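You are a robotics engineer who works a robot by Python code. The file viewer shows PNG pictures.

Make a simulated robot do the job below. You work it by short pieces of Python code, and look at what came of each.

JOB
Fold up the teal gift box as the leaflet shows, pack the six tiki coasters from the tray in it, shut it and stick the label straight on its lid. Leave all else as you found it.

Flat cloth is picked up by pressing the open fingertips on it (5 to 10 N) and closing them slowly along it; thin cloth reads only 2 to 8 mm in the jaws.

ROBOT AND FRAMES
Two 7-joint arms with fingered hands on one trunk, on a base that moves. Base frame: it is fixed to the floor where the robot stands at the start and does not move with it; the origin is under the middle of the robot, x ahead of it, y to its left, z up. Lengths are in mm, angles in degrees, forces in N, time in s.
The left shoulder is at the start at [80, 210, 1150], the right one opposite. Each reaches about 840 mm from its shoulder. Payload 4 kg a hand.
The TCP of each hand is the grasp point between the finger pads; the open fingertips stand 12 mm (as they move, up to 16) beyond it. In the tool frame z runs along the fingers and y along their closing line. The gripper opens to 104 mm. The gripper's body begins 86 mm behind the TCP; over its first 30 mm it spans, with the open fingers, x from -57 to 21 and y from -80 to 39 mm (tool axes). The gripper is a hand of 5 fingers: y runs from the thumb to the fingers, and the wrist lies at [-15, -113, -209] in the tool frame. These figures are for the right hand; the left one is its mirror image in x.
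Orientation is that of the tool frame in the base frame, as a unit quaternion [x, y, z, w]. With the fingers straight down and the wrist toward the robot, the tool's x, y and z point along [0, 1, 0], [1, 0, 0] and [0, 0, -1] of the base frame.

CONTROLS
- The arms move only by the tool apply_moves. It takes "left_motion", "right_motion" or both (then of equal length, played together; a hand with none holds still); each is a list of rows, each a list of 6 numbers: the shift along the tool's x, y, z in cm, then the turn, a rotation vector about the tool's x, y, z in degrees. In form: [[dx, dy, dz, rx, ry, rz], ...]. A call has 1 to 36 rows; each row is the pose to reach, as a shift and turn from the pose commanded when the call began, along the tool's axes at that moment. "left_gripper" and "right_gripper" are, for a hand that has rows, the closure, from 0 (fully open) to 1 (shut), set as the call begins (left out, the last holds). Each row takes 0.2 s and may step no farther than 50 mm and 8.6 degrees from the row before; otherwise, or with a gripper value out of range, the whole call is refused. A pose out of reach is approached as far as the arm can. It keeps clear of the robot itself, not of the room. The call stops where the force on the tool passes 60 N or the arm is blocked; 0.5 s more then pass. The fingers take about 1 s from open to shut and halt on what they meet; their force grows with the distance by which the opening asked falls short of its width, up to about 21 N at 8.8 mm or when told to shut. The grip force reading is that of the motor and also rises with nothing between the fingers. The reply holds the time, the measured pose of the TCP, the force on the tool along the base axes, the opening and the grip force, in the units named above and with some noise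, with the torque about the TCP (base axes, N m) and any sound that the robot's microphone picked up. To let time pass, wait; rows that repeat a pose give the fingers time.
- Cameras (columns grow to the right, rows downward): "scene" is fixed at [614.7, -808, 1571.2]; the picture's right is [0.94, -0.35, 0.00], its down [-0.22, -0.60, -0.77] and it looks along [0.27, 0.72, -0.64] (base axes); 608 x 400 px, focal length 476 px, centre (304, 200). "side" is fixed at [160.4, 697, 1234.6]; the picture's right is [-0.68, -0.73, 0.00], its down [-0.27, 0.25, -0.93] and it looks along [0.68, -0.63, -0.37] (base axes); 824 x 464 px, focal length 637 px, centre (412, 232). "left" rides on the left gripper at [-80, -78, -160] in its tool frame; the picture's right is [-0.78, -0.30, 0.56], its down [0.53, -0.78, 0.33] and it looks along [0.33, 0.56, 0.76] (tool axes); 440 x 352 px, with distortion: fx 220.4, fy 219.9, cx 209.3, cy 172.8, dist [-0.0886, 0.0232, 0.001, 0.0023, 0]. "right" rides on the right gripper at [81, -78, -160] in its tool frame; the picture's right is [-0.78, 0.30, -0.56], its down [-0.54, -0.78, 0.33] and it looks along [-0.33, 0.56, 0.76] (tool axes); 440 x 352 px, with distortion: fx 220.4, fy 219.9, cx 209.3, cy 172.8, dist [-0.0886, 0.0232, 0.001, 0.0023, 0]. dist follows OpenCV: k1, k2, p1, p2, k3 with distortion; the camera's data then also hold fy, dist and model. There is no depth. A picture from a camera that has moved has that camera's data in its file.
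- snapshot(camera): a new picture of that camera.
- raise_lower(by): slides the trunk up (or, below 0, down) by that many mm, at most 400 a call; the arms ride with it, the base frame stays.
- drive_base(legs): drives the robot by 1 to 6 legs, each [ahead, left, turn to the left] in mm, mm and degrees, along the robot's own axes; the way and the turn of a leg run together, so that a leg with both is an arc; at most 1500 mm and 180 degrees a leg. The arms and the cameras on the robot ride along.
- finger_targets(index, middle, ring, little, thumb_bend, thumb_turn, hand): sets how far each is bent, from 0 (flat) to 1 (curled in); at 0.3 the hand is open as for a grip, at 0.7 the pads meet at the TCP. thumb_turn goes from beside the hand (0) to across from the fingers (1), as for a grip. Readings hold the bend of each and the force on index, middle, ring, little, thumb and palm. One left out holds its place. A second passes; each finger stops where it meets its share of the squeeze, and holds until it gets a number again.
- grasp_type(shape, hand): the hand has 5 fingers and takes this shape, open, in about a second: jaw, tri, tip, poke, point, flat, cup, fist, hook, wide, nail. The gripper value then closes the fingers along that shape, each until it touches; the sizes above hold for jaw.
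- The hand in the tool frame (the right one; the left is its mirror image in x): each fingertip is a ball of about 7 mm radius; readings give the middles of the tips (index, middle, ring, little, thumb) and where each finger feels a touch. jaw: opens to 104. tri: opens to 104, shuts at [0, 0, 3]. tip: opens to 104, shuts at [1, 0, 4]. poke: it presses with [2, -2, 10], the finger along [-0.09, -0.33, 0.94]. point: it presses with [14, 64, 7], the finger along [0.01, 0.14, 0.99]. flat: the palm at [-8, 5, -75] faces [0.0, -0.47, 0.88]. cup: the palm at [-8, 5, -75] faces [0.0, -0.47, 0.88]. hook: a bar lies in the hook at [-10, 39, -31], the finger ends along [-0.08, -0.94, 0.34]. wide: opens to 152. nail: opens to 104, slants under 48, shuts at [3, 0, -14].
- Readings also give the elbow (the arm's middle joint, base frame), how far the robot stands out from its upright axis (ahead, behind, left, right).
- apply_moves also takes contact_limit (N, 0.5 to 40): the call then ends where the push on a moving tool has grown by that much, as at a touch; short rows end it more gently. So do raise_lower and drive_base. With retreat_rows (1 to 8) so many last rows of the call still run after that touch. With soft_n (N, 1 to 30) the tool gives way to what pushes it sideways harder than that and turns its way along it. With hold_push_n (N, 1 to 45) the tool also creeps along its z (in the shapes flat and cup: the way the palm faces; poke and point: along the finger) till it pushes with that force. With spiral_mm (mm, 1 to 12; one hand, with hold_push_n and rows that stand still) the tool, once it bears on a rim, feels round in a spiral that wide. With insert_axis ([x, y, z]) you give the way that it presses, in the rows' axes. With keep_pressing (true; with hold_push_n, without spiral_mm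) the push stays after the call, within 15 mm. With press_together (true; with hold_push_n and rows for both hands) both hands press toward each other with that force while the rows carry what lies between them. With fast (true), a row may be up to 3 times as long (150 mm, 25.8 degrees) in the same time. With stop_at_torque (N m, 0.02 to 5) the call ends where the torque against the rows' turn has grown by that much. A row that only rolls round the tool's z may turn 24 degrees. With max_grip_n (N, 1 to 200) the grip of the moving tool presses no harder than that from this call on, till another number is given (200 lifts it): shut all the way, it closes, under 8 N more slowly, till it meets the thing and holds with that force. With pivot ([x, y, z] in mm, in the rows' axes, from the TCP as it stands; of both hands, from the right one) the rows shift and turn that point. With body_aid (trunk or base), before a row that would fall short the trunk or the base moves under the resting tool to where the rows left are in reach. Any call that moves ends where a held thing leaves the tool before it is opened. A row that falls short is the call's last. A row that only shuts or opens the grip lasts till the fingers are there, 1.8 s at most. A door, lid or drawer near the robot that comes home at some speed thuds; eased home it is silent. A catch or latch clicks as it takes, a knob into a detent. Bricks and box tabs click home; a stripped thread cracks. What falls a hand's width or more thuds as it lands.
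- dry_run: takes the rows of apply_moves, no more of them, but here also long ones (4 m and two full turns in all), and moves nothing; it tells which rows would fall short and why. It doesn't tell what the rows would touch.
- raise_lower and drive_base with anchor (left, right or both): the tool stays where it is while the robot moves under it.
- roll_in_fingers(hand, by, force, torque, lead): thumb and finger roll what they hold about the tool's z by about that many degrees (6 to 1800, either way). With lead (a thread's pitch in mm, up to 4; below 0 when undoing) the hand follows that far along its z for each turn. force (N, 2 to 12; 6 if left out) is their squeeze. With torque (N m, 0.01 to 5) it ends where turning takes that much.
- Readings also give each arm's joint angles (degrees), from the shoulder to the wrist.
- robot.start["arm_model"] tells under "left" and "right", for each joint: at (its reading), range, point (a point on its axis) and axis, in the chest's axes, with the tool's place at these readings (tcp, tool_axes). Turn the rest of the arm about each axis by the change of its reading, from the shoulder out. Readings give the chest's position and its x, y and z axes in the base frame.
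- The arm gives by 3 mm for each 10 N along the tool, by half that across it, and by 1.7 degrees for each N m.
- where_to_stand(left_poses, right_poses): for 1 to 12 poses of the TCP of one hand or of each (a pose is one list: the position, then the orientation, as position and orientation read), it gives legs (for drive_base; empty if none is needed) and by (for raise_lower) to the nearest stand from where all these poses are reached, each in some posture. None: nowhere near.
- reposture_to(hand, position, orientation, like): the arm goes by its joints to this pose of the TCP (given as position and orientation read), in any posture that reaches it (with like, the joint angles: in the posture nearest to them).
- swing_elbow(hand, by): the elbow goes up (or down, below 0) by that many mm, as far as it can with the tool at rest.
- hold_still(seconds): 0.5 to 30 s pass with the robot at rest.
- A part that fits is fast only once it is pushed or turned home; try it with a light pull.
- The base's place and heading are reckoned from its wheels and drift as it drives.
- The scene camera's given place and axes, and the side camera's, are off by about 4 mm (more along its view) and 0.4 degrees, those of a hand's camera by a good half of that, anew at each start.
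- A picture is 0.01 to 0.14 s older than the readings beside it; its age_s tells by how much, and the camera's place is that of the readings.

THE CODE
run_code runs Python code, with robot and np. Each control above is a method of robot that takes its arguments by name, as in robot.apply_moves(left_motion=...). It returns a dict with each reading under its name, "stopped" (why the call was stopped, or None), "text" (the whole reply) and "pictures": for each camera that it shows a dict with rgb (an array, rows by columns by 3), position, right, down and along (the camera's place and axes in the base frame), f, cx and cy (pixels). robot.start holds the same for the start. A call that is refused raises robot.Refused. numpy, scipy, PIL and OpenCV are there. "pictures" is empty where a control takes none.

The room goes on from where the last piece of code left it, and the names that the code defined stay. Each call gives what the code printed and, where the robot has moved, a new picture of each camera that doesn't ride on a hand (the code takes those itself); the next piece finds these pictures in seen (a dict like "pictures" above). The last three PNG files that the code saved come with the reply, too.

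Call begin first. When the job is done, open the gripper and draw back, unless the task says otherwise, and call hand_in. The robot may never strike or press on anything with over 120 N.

Request:
begin()

```text
The code runs in /workdir/runs/start0.
time_s: 0.0
left_position: [433.0, 290.0, 1021.2]
left_orientation: [0.707, 0.708, 0.0, -0.001]
left_ft_force: [0.3, -0.9, 0.6]
left_ft_torque: [-0.02, -0.02, 0.01]
left_gripper_width: 104.0
left_grasp_force: 0.0
left_shape: jaw
left_bend: [0.3, 0.3, 0.3, 0.3, 0.3, 0.97]
left_finger forces: [0.0, 0.0, 0.1, 0.1, 0.0, 0.0]
left_fingertips: [[-6.4, 57.3, 3.6], [10.7, 58.9, 4.4], [27.9, 59.7, -0.5], [42.6, 57.4, -18.9], [-0.5, -58.4, 1.8]]
left_joint angles: [55.2, 57.3, -37.5, 119.6, 49.6, -115.4, 21.9]
left_elbow: [210.4, 415.2, 974.2]
right_position: [535.4, -167.1, 974.4]
right_orientation: [0.707, 0.707, 0.0, 0.0]
right_ft_force: [-0.2, -0.1, 0.2]
right_ft_torque: [0.03, -0.04, 0.0]
right_gripper_width: 103.4
right_grasp_force: 0.0
right_shape: jaw
right_bend: [0.3, 0.3, 0.3, 0.3, 0.3, 0.97]
right_finger forces: [0.1, 0.0, 0.0, 0.0, 0.0, 0.0]
right_fingertips: [[5.8, 58.3, 2.0], [-10.8, 58.9, 4.4], [-27.6, 59.2, 0.4], [-43.3, 56.6, -18.3], [0.5, -59.3, 1.3]]
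right_joint angles: [0.7, 44.4, -6.8, 103.2, 1.4, -110.4, 6.6]
right_elbow: [277.3, -214.0, 922.7]
trunk travel left (down, up): [-525.0, 315.0]
robot x, y, heading: [-0.2, -1.1, -0.2]
stands out: [611.0, 270.0, 491.0, 275.0]
chest position: [2.6, 1.2, 1150.1]
chest axes: [[1.0, 0.0, -0.0025], [0.0, 1.0, -0.0007], [0.0025, 0.0007, 1.0]]
at 0 s; pictures: scene, side
```

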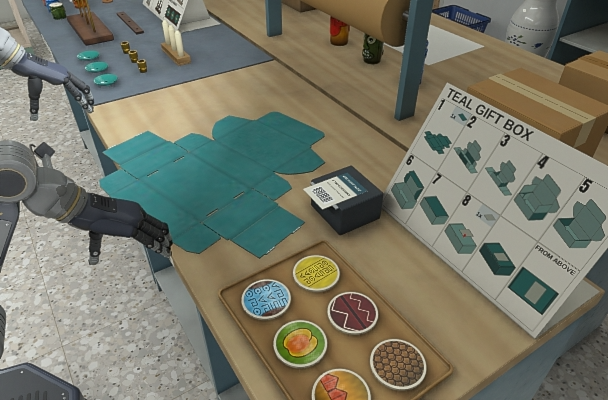

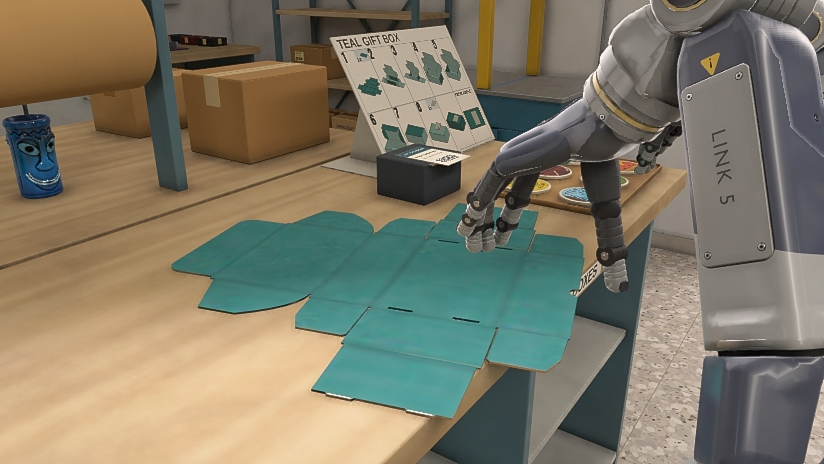

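```python
import numpy as np, cv2, json
from PIL import Image
print(robot.start.keys())
for k,v in robot.start.items():
    if k not in ('pictures','text'): print(k, v)
for c,p in robot.start['pictures'].items():
    print(c,{k:v for k,v in p.items() if k!='rgb'})
def save(img,name,scale=1,crop=None):
    im=img
    if crop: im=im[crop[1]:crop[3],crop[0]:crop[2]]
    im=cv2.resize(im,None,fx=scale,fy=scale,interpolation=cv2.INTER_CUBIC)
    Image.fromarray(im).save(name)
P=robot.start['pictures']
save(P['scene']['rgb'],'a.png',5,(380,70,608,345))
save(P['scene']['rgb'],'b.png',4,(80,90,400,280))
l=robot.snapshot(camera='left'); r=robot.snapshot(camera='right')
print(l.keys())
print(l['pictures']['left'].keys())
save(np.hstack([l['pictures']['left']['rgb'],r['pictures']['right']['rgb']]),'c.png',2)
```

```text
dict_keys(['stopped', 'text', 'time_s', 'left_position', 'left_orientation', 'left_ft_force', 'left_ft_torque', 'left_gripper_width', 'left_grasp_force', 'left_shape', 'left_bend', 'left_finger forces', 'left_fingertips', 'left_joint angles', 'left_elbow', 'right_position', 'right_orientation', 'right_ft_force', 'right_ft_torque', 'right_gripper_width', 'right_grasp_force', 'right_shape', 'right_bend', 'right_finger forces', 'right_fingertips', 'right_joint angles', 'right_elbow', 'trunk travel left (down, up)', 'robot x, y, heading', 'stands out', 'chest position', 'chest axes', 'pictures', 'arm_model'])
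stopped None
time_s 0.0
left_position [433.0, 290.0, 1021.2]
left_orientation [0.707, 0.708, 0.0, -0.001]
left_ft_force [0.3, -0.9, 0.6]
left_ft_torque [-0.02, -0.02, 0.01]
left_gripper_width 104.0
left_grasp_force 0.0
left_shape jaw
left_bend [0.3, 0.3, 0.3, 0.3, 0.3, 0.97]
left_finger forces [0.0, 0.0, 0.1, 0.1, 0.0, 0.0]
left_fingertips [[-6.4, 57.3, 3.6], [10.7, 58.9, 4.4], [27.9, 59.7, -0.5], [42.6, 57.4, -18.9], [-0.5, -58.4, 1.8]]
left_joint angles [55.2, 57.3, -37.5, 119.6, 49.6, -115.4, 21.9]
left_elbow [210.4, 415.2, 974.2]
right_position [535.4, -167.1, 974.4]
right_orientation [0.707, 0.707, 0.0, 0.0]
right_ft_force [-0.2, -0.1, 0.2]
right_ft_torque [0.03, -0.04, 0.0]
right_gripper_width 103.4
right_grasp_force 0.0
right_shape jaw
right_bend [0.3, 0.3, 0.3, 0.3, 0.3, 0.97]
right_finger forces [0.1, 0.0, 0.0, 0.0, 0.0, 0.0]
right_fingertips [[5.8, 58.3, 2.0], [-10.8, 58.9, 4.4], [-27.6, 59.2, 0.4], [-43.3, 56.6, -18.3], [0.5, -59.3, 1.3]]
right_joint angles [0.7, 44.4, -6.8, 103.2, 1.4, -110.4, 6.6]
right_elbow [277.3, -214.0, 922.7]
trunk travel left (down, up) [-525.0, 315.0]
robot x, y, heading [-0.2, -1.1, -0.2]
stands out [611.0, 270.0, 491.0, 275.0]
chest position [2.6, 1.2, 1150.1]
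chest axes [[1.0, 0.0, -0.0025], [0.0, 1.0, -0.0007], [0.0025, 0.0007, 1.0]]
arm_model {'left': {'at': [55.16, 57.28, -37.49, 119.55, 49.57, -115.36, 21.88], 'range': [[-107.0, 107.0], [-66.0, 124.0], [-147.0, 147.0], [2.0, 147.0], [-164.0, 164.0], [-115.0, 115.0], [-172.0, 172.0]], 'point': [[76.9, 209.2, 70.4], [77.1, 209.2, 0.4], [120.5, 271.4, -48.1], [206.8, 416.4, -174.6], [230.3, 372.0, -90.4], [313.7, 303.1, 82.6], [356.0, 303.2, 26.8]], 'axis': [[-0.0025, -0.0007, 1.0], [0.8208, -0.5712, 0.0017], [-0.482, -0.6909, 0.5389], [0.4646, -0.7229, -0.5114], [-0.4085, 0.3374, -0.8481], [-0.2968, -0.9278, -0.2261], [-0.6049, -0.0006, 0.7963]], 'slides': [False, False, False, False, False, False, False], 'tcp': [428.0, 288.3, -126.2], 'tool_axes': [[0.0, 1.0, 0.0007], [1.0, 0.0, 0.0039], [0.0039, 0.0007, -1.0]]}, 'right': {'at': [0.74, 44.37, -6.79, 103.17, 1.41, -110.35, 6.64], 'range': [[-107.0, 107.0], [-66.0, 124.0], [-147.0, 147.0], [2.0, 147.0], [-164.0, 164.0], [-115.0, 115.0], [-172.0, 172.0]], 'point': [[76.9, -210.8, 70.2], [77.1, -210.8, 0.2], [140.2, -211.5, -64.0], [273.2, -215.5, -227.7], [307.3, -205.5, -136.3], [415.7, -183.5, 35.1], [458.0, -183.5, -20.6]], 'axis': [[0.0025, 0.0007, -1.0], [-0.0129, -0.9999, -0.0007], [0.7011, -0.0085, -0.7131], [0.0715, -0.994, 0.0822], [0.5311, 0.1077, 0.8404], [0.0922, -0.9933, 0.069], [0.605, 0.0008, -0.7962]], 'slides': [False, False, False, False, False, False, False], 'tcp': [530.0, -168.3, -173.6], 'tool_axes': [[-0.0002, 1.0, 0.0009], [1.0, 0.0002, 0.004], [0.004, 0.0009, -1.0]]}}
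scene {'position': array([ 614.7, -808. , 1571.2]), 'right': array([ 0.9384, -0.3456,  0.    ]), 'down': array([-0.2202, -0.5979, -0.7707]), 'along': array([ 0.2664,  0.7232, -0.6372]), 'f': 476.3, 'cx': 304.0, 'cy': 200.0, 'age_s': 0.046}
right {'position': array([ 456.4,  -85.6, 1133. ]), 'right': array([ 0.2944, -0.7769,  0.5566]), 'down': array([-0.7778, -0.5332, -0.3328]), 'along': array([ 0.5553, -0.335 , -0.7612]), 'f': 220.4, 'cx': 209.3, 'cy': 172.8, 'fy': 219.9, 'dist': array([-0.0886,  0.0232,  0.001 ,  0.0023,  0.    ]), 'model': 'radial', 'age_s': 0.021}
left {'position': array([ 355.9,  210.5, 1180.6]), 'right': array([-0.2965, -0.7766, -0.5558]), 'down': array([-0.7778,  0.5341, -0.3313]), 'along': array([ 0.5542,  0.3341, -0.7624]), 'f': 220.4, 'cx': 209.3, 'cy': 172.8, 'fy': 219.9, 'dist': array([-0.0886,  0.0232,  0.001 ,  0.0023,  0.    ]), 'model': 'radial', 'age_s': 0.032}
side {'position': array([ 160.4,  697. , 1234.6]), 'right': array([-0.6781, -0.735 ,  0.    ]), 'down': array([-0.2721,  0.2511, -0.9289]), 'along': array([ 0.6827, -0.6299, -0.3702]), 'f': 637.4, 'cx': 412.0, 'cy': 232.0, 'age_s': 0.036}
dict_keys(['stopped', 'text', 'taken', 'pictures'])
dict_keys(['position', 'right', 'down', 'along', 'f', 'cx', 'cy', 'fy', 'dist', 'model', 'age_s', 'rgb'])
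at 0 s; pictures: a.png, b.png, c.png
```

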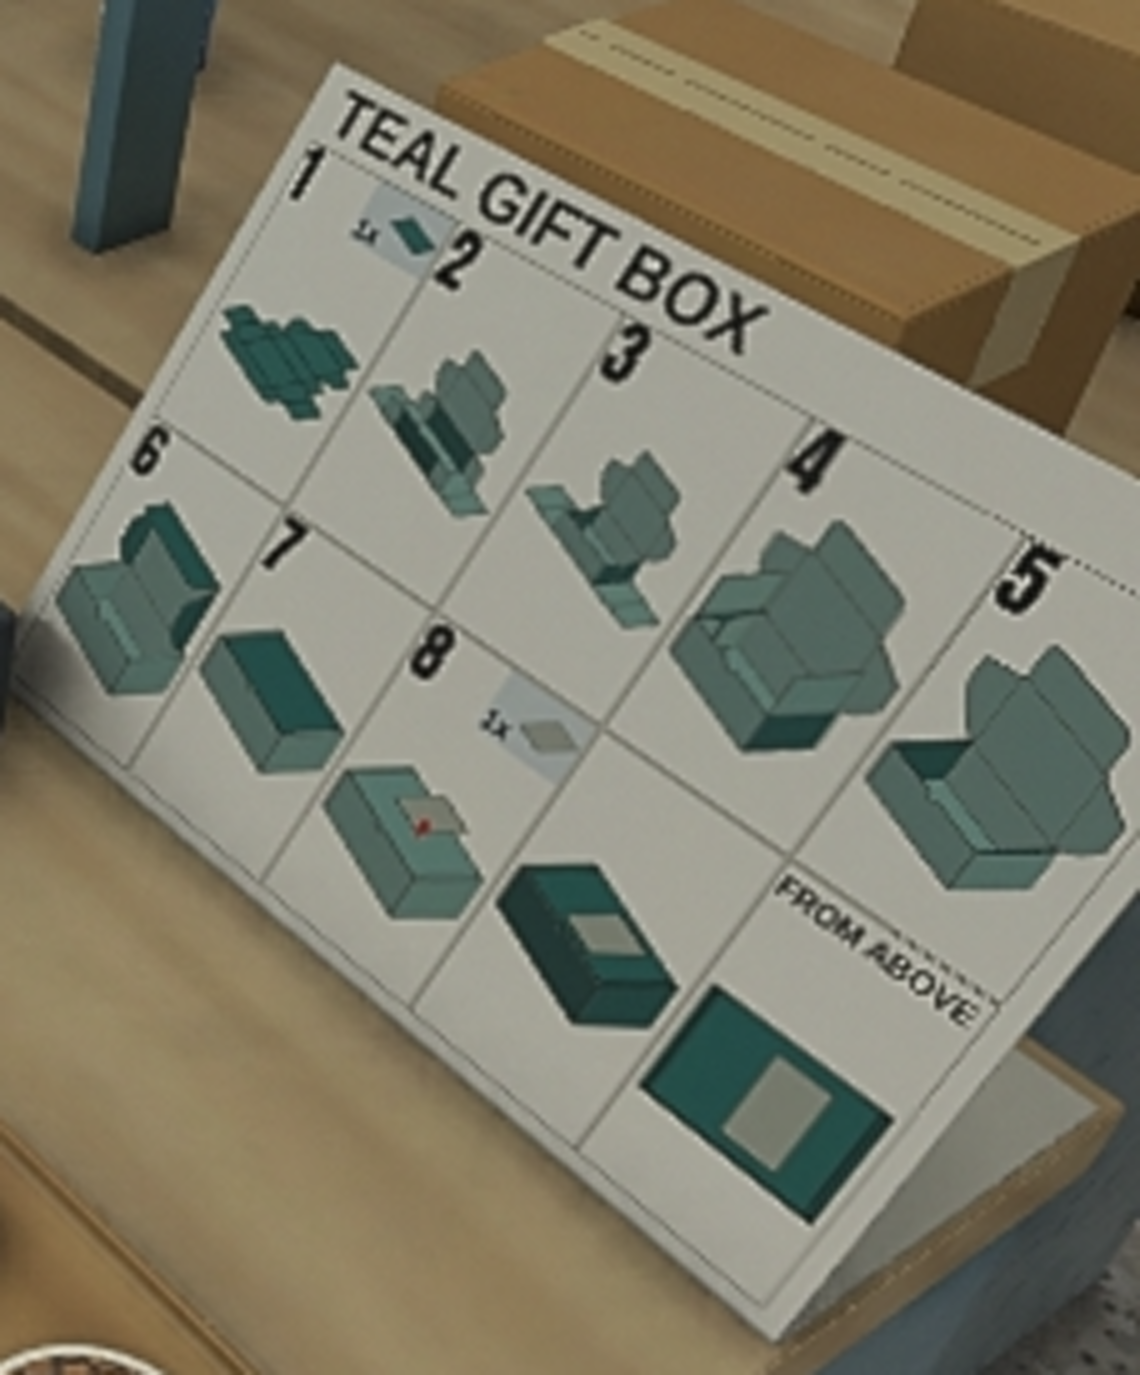

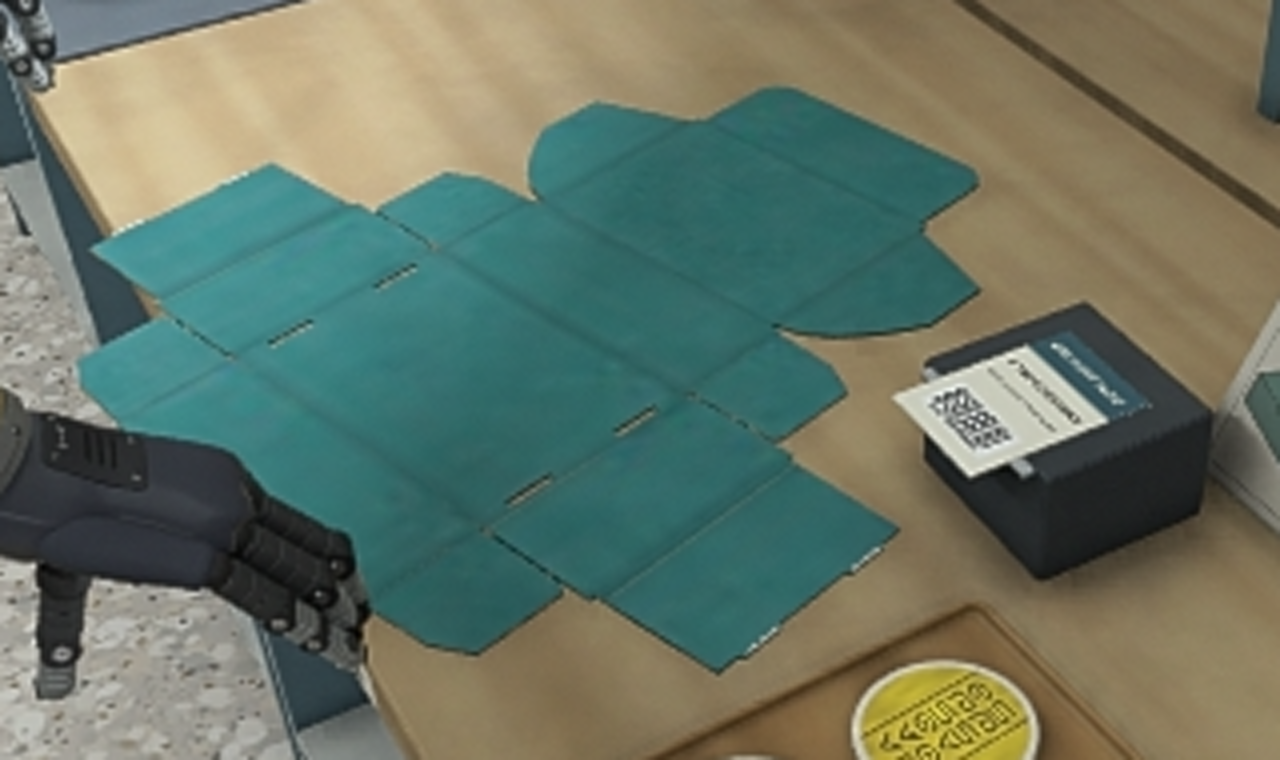

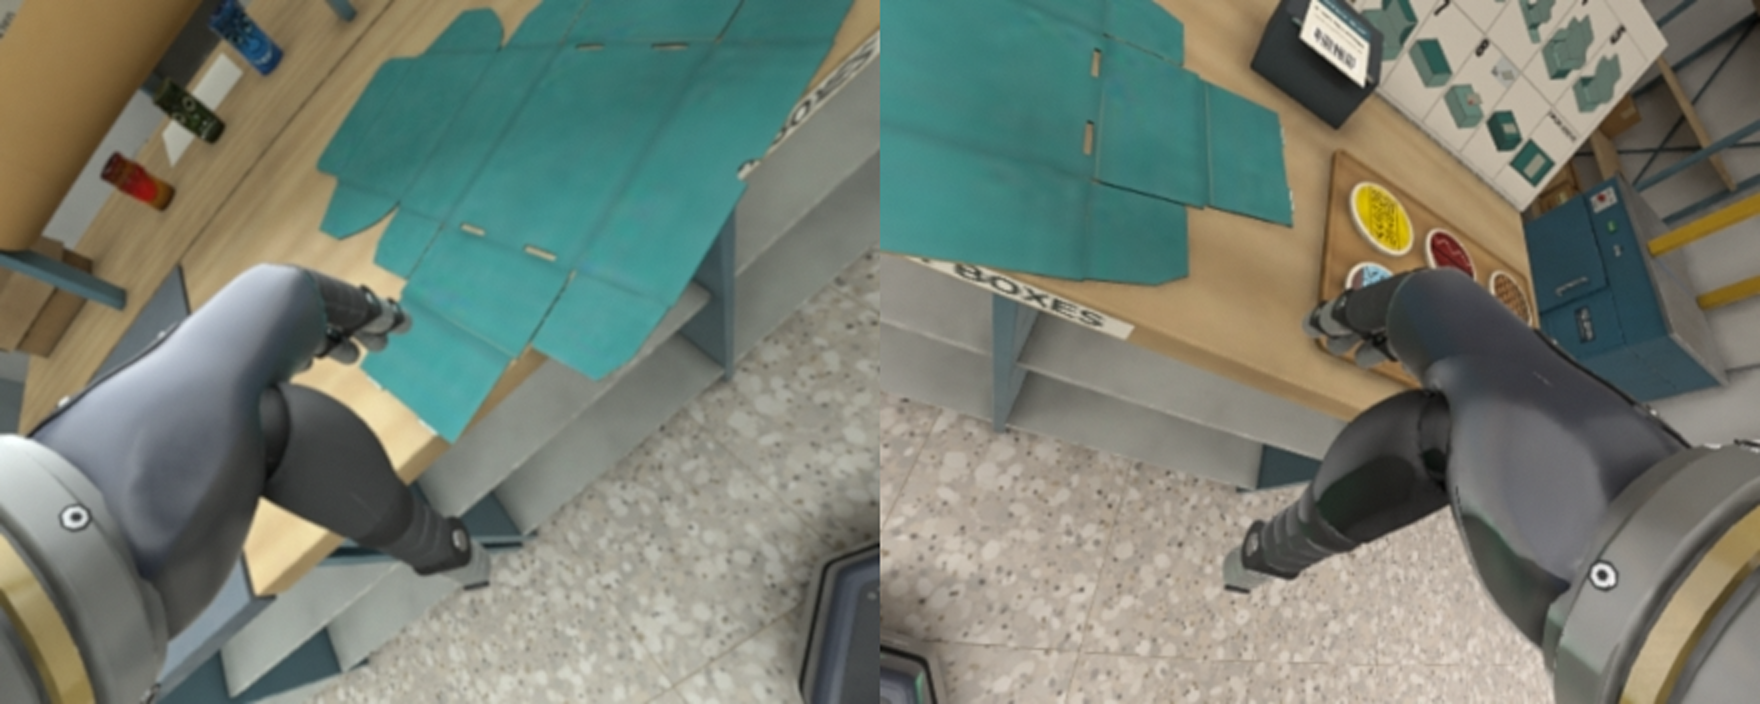

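```python
from scipy.spatial.transform import Rotation as Rot
np.set_printoptions(precision=1,suppress=True,linewidth=150)
def Kd(p):
    K=np.array([[p['f'],0,p['cx']],[0,p.get('fy',p['f']),p['cy']],[0,0,1.]])
    d=np.array(p.get('dist',np.zeros(5)),float)
    return K,d
def Rc(p): return np.array([p['right'],p['down'],p['along']],float)
def ray(p,u,v):
    K,d=Kd(p)
    x=cv2.undistortPointsIter(np.array([[[u,v]]],float),K,d,None,None,(cv2.TERM_CRITERIA_COUNT|cv2.TERM_CRITERIA_EPS,50,1e-9))[0,0]
    r=Rc(p).T@np.array([x[0],x[1],1.])
    return np.array(p['position'],float), r/np.linalg.norm(r)
def proj(p,X):
    X=np.atleast_2d(np.array(X,float))
    K,d=Kd(p)
    Xc=(X-p['position'])@Rc(p).T
    x=Xc[:,0]/Xc[:,2]; y=Xc[:,1]/Xc[:,2]
    r2=x*x+y*y
    k=1+d[0]*r2+d[1]*r2*r2
    xd=x*k+2*d[2]*x*y+d[3]*(r2+2*x*x); yd=y*k+d[2]*(r2+2*y*y)+2*d[3]*x*y
    uv=np.stack([K[0,0]*xd+K[0,2],K[1,1]*yd+K[1,2]],1)
    uv[Xc[:,2]<=5]=-1e4
    return uv
def onz(p,u,v,z):
    o,r=ray(p,u,v); return o+r*(z-o[2])/r[2]
def tri(obs):
    A=np.zeros((3,3));b=np.zeros(3);L=[]
    for p,u,v in obs:
        o,r=ray(p,u,v); M=np.eye(3)-np.outer(r,r); A+=M;b+=M@o;L.append((o,M))
    X=np.linalg.solve(A,b)
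    return X,[round(float(np.linalg.norm(M@(X-o))),1) for o,M in L]
S0=P['scene'];D0=P['side'];L0=P['left'];R0=P['right']
# slot centres
print(tri([(S0,80+290/4,90+333/4),(D0,466,320),(L0,541/2,252/2)]))
print(tri([(S0,80+396/4,90+277/4),(D0,400,309),(L0,473/2,230/2)]))
print(tri([(S0,80+528/4,90+491/4),(R0,(1089-880)/2,137/2),(L0,670/2,45/2)]))
print(tri([(S0,80+635/4,90+421/4),(R0,(1096-880)/2,63/2),(L0,590/2,47/2)]))
print(tri([(S0,80+273/4,90+164/4),(D0,311,390)]))
print(tri([(S0,80+91/4,90+247/4),(D0,453,417),(L0,452/2,441/2)]))
```

```text
(array([591.4, 213.1, 869.5]), [1.6, 1.5, 2.2])
(array([661.8, 252.5, 868.9]), [1.7, 0.9, 2.5])
(array([700.1,  15.8, 866.8]), [3.3, 5.0, 2.8])
(array([771.2,  55.5, 865.7]), [4.3, 5.6, 2.4])
(array([602.2, 422.4, 869.3]), [1.5, 1.5])
(array([481.4, 350.9, 871.4]), [2.7, 2.7, 3.3])
at 0 s; pictures: none, as the robot has not moved
```

```python
def topview(p,z,x0,x1,y0,y1,s=1.5,grid=50):
    xs=np.arange(x1,x0,-1/s); ys=np.arange(y1,y0,-1/s)
    X,Y=np.meshgrid(xs,ys,indexing='ij')
    uv=proj(p,np.stack([X.ravel(),Y.ravel(),np.full(X.size,z)],1)).reshape(X.shape+(2,)).astype(np.float32)
    im=cv2.remap(p['rgb'],uv[...,0],uv[...,1],cv2.INTER_CUBIC)
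    im=np.ascontiguousarray(im)
    if grid:
        for x in np.arange(np.ceil(x0/grid)*grid,x1,grid):
            r=int((x1-x)*s); cv2.putText(im,str(int(x)),(0,r),0,0.4,(255,0,0),1)
            for y in np.arange(np.ceil(y0/grid)*grid,y1,grid):
                c=int((y1-y)*s); cv2.drawMarker(im,(c,r),(255,0,0),cv2.MARKER_CROSS,5,1)
        for y in np.arange(np.ceil(y0/grid)*grid,y1,grid):
            c=int((y1-y)*s); cv2.putText(im,str(int(y)),(c-12,12),0,0.4,(255,0,0),1)
    return im
save(topview(S0,869,400,1200,-500,550,1.4),'a.png')
save(topview(D0,869,400,1200,-500,550,1.4),'b.png')
src=np.float32([[380+335/5,70+62/5],[620,149],[380+778/5,70+1340/5],[384,208]])
# leaflet via inner grid corners
src=np.float32([[380+315/5,70+142/5],[380+1027/5,70+535/5],[380+577/5,70+1147/5],[380+20/5,70+675/5]])
src=np.float32([[380+455/5,70+218/5],[380+1027/5,70+535/5],[380+577/5,70+1147/5],[380+130/5,70+766/5]])
dst=np.float32([[340,150],[1240,150],[1240,1000],[340,1000]])
H=cv2.getPerspectiveTransform(src,dst)
save(cv2.warpPerspective(S0['rgb'],H,(1600,1080),flags=cv2.INTER_CUBIC),'c.png')
```

```text
at 0 s; pictures: a.png, b.png, c.png
```

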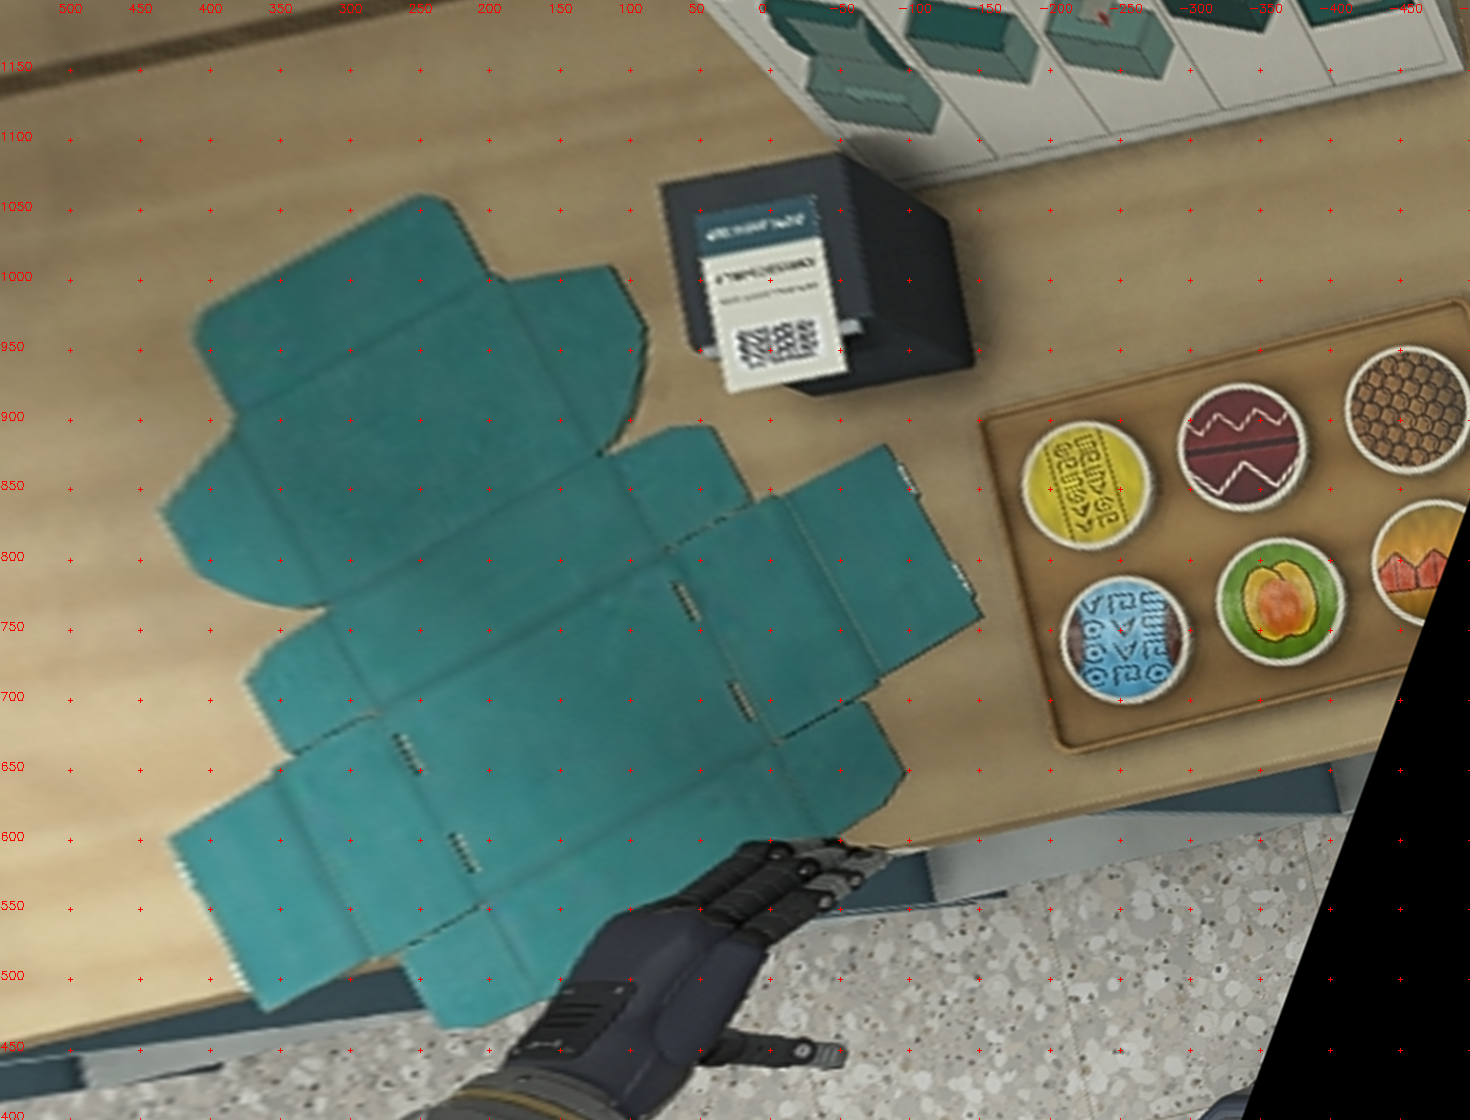

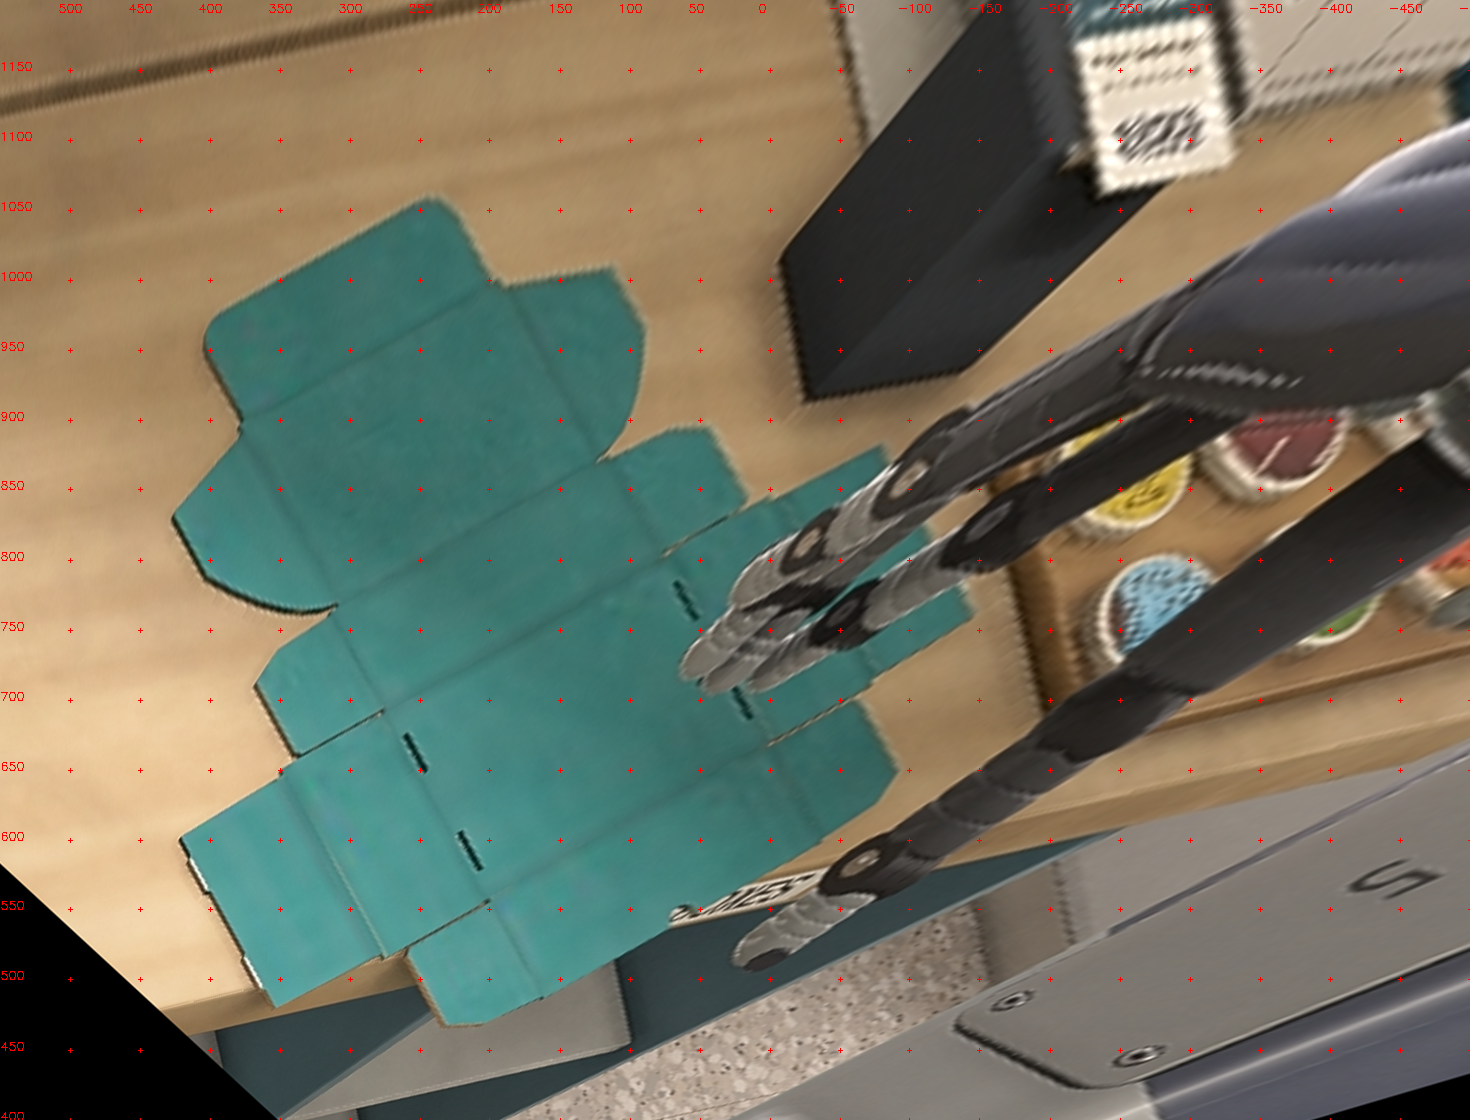

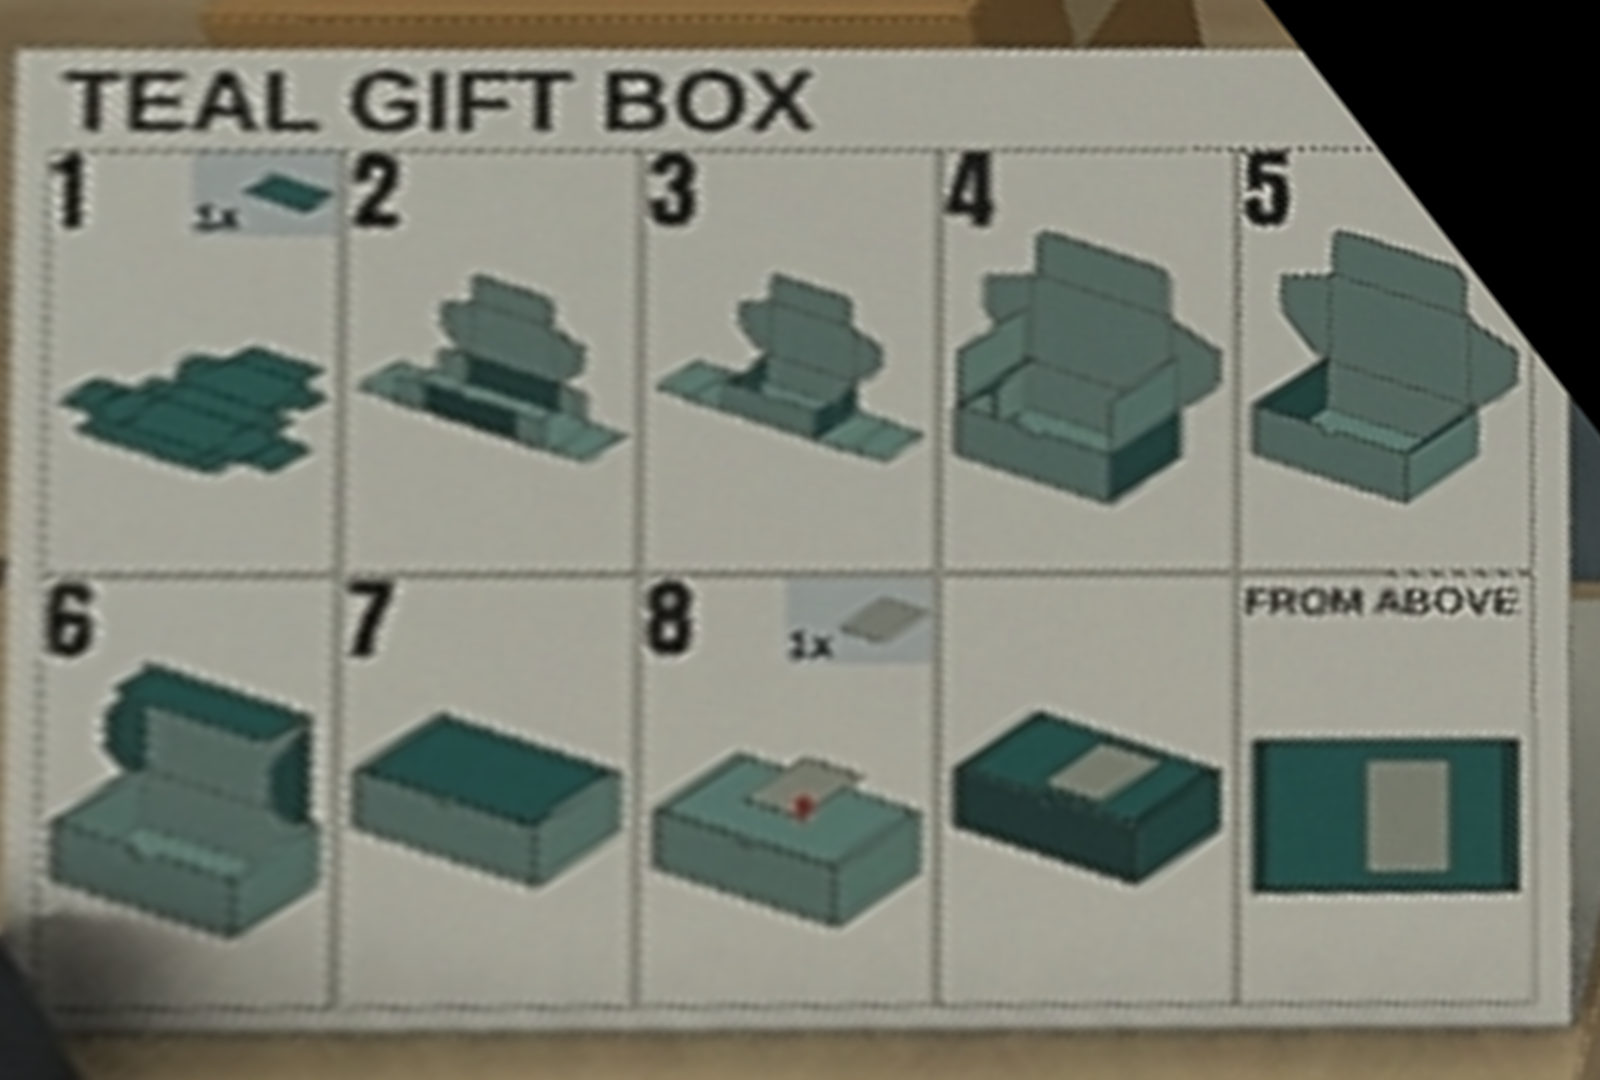

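```python
ST=dict(robot.start); CMD={}
def meas(h): return np.array(ST[h+'_position'],float), Rot.from_quat(ST[h+'_orientation']).as_matrix()
def sync(h=None):
    for k in ([h] if h else ['left','right']): CMD[k]=meas(k)
sync()
def upd(r):
    for k,v in r.items():
        if k not in('pictures',): ST[k]=v
    return r
def extra(r):
    keys=[k for k in r if k not in robot.start]
    return {k:r[k] for k in keys}
def show(h=None):
    for k in ([h] if h else ['left','right']):
        p,R=meas(k)
        print(k,'p',p,'F',ST[k+'_ft_force'],'T',ST[k+'_ft_torque'],'w',ST[k+'_gripper_width'],'ff',ST[k+'_finger forces'],'q',ST[k+'_joint angles'])
def snap(c): return robot.snapshot(camera=c)['pictures'][c]
AM=robot.start['arm_model']
def fk(h,q):
    m=AM[h]; R=np.eye(3); t=np.zeros(3); pts=[];axs=[]
    for i in range(7):
        a=np.array(m['axis'][i]);a=a/np.linalg.norm(a);p=np.array(m['point'][i])
        pts.append(R@p+t);axs.append(R@a)
        Ri=Rot.from_rotvec(a*np.radians(q[i]-m['at'][i])).as_matrix()
        t=R@(p-Ri@p)+t; R=R@Ri
    return R@np.array(m['tcp'])+t, R@np.array(m['tool_axes']).T, np.array(pts),np.array(axs)
r=upd(robot.raise_lower(by=150)); print(r['text']); sync()
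for s in ['poke','point','flat','hook','nail','wide','tip','fist','jaw']:
    r=upd(robot.grasp_type(shape=s,hand='left'))
    print(s,r['left_bend'],r['left_fingertips'],r['left_position'],r['left_gripper_width'])
    globals()['sh_'+s]=(snap('side'),snap('left'),snap('scene'))
ims=[globals()['sh_'+s][0]['rgb'][0:220,440:760] for s in ['poke','point','flat','hook','nail','wide','tip','fist','jaw']]
save(np.vstack([np.hstack(ims[i*3:i*3+3]) for i in range(3)]),'a.png',1.7)
```

```text
time_s: 2.4
left_position: [433.1, 290.5, 1171.9]
left_orientation: [0.707, 0.708, -0.001, -0.001]
left_ft_force: [-0.6, 0.6, 0.7]
left_ft_torque: [0.0, 0.01, 0.01]
left_gripper_width: 104.0
left_grasp_force: 0.0
left_shape: jaw
left_bend: [0.3, 0.3, 0.3, 0.3, 0.3, 0.97]
left_finger forces: [0.0, 0.0, 0.0, 0.0, 0.0, 0.1]
left_fingertips: [[-6.4, 57.3, 3.6], [10.7, 58.9, 4.4], [27.9, 59.7, -0.5], [42.6, 57.4, -18.9], [-0.5, -58.4, 1.8]]
left_joint angles: [55.0, 57.7, -37.3, 119.4, 49.9, -115.6, 22.1]
left_elbow: [210.8, 418.5, 1123.0]
right_position: [536.1, -167.2, 1122.5]
right_orientation: [0.707, 0.707, -0.001, 0.0]
right_ft_force: [-0.1, -0.3, 0.4]
right_ft_torque: [-0.02, 0.03, 0.02]
right_gripper_width: 103.4
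right_grasp_force: 0.1
right_shape: jaw
right_bend: [0.3, 0.3, 0.3, 0.3, 0.3, 0.97]
right_finger forces: [0.1, 0.0, 0.0, 0.1, 0.1, 0.1]
right_fingertips: [[5.8, 58.3, 2.0], [-10.8, 58.9, 4.4], [-27.6, 59.2, 0.4], [-43.3, 56.6, -18.3], [0.5, -59.3, 1.3]]
right_joint angles: [0.7, 44.6, -6.9, 103.2, 1.4, -110.6, 6.7]
right_elbow: [278.0, -214.9, 1069.6]
trunk travel left (down, up): [-675.0, 165.0]
robot x, y, heading: [-0.2, -1.1, -0.2]
stands out: [611.0, 270.0, 492.0, 274.0]
chest position: [3.6, 0.8, 1297.8]
chest axes: [[1.0, 0.0, -0.0027], [0.0, 1.0, -0.0007], [0.0027, 0.0007, 1.0]]
poke [0.69, 0.9, 0.92, 0.92, 1.0, 0.92] [[-1.8, 3.9, 3.8], [8.4, -3.0, -42.2], [25.5, -7.0, -50.0], [37.9, -8.8, -54.9], [-11.7, -0.2, -36.8]] [432.9, 290.8, 1172.1] 0.0
point [0.29, 0.97, 0.96, 0.96, 0.96, 0.6] [[-13.7, 62.5, 1.3], [10.6, -8.3, -53.1], [25.0, -11.4, -57.8], [38.3, -11.3, -60.8], [-18.3, 31.6, -25.8]] [433.0, 290.8, 1172.2] 0.0
flat [0.01, 0.05, 0.06, 0.15, 0.34, 0.13] [[-11.6, 94.3, -22.4], [11.5, 99.8, -12.2], [32.5, 90.9, -15.7], [55.9, 66.4, -28.2], [-42.4, 56.1, -46.9]] [433.2, 290.8, 1172.0] 96.0
hook [0.56, 0.48, 0.55, 0.62, 0.75, 0.13] [[-8.3, 36.4, -14.4], [9.8, 40.7, -7.0], [28.2, 34.4, -14.9], [48.1, 25.3, -27.6], [-47.6, 49.5, -41.8]] [433.0, 290.8, 1172.2] 39.9
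nail [0.32, 0.9, 0.93, 0.94, 0.32, 0.93] [[-0.4, 56.1, 3.4], [8.7, -2.2, -41.4], [25.1, -7.2, -51.8], [37.7, -8.8, -58.3], [-7.0, -55.3, 2.8]] [432.9, 290.8, 1172.2] 97.6
wide [0.15, 0.2, 0.19, 0.13, 0.0, 1.0] [[-5.6, 82.1, -12.6], [10.8, 76.9, -10.3], [28.7, 75.2, -11.8], [45.9, 70.0, -29.2], [0.1, -83.4, -13.8]] [433.1, 290.8, 1172.1] 149.6
tip [0.3, 0.91, 0.92, 0.93, 0.34, 0.97] [[0.3, 58.1, 2.4], [9.0, -1.9, -44.4], [26.2, -7.2, -51.0], [37.1, -7.6, -55.9], [-0.2, -60.4, 1.5]] [432.9, 290.8, 1172.2] 97.3
fist [0.98, 0.97, 0.97, 0.96, 0.91, 0.62] [[-4.7, -6.1, -53.8], [9.3, -7.2, -51.6], [24.9, -10.1, -59.3], [36.7, -10.9, -60.5], [-21.0, 21.5, -19.7]] [432.9, 290.8, 1172.3] 0.0
jaw [0.34, 0.37, 0.35, 0.42, 0.34, 0.98] [[-6.6, 53.9, 3.9], [10.6, 49.6, 3.7], [27.3, 53.4, 2.1], [44.0, 46.4, -13.8], [-2.7, -55.5, 2.0]] [433.1, 290.8, 1172.0] 92.4
at 13 s; pictures: scene, side, a.png
```

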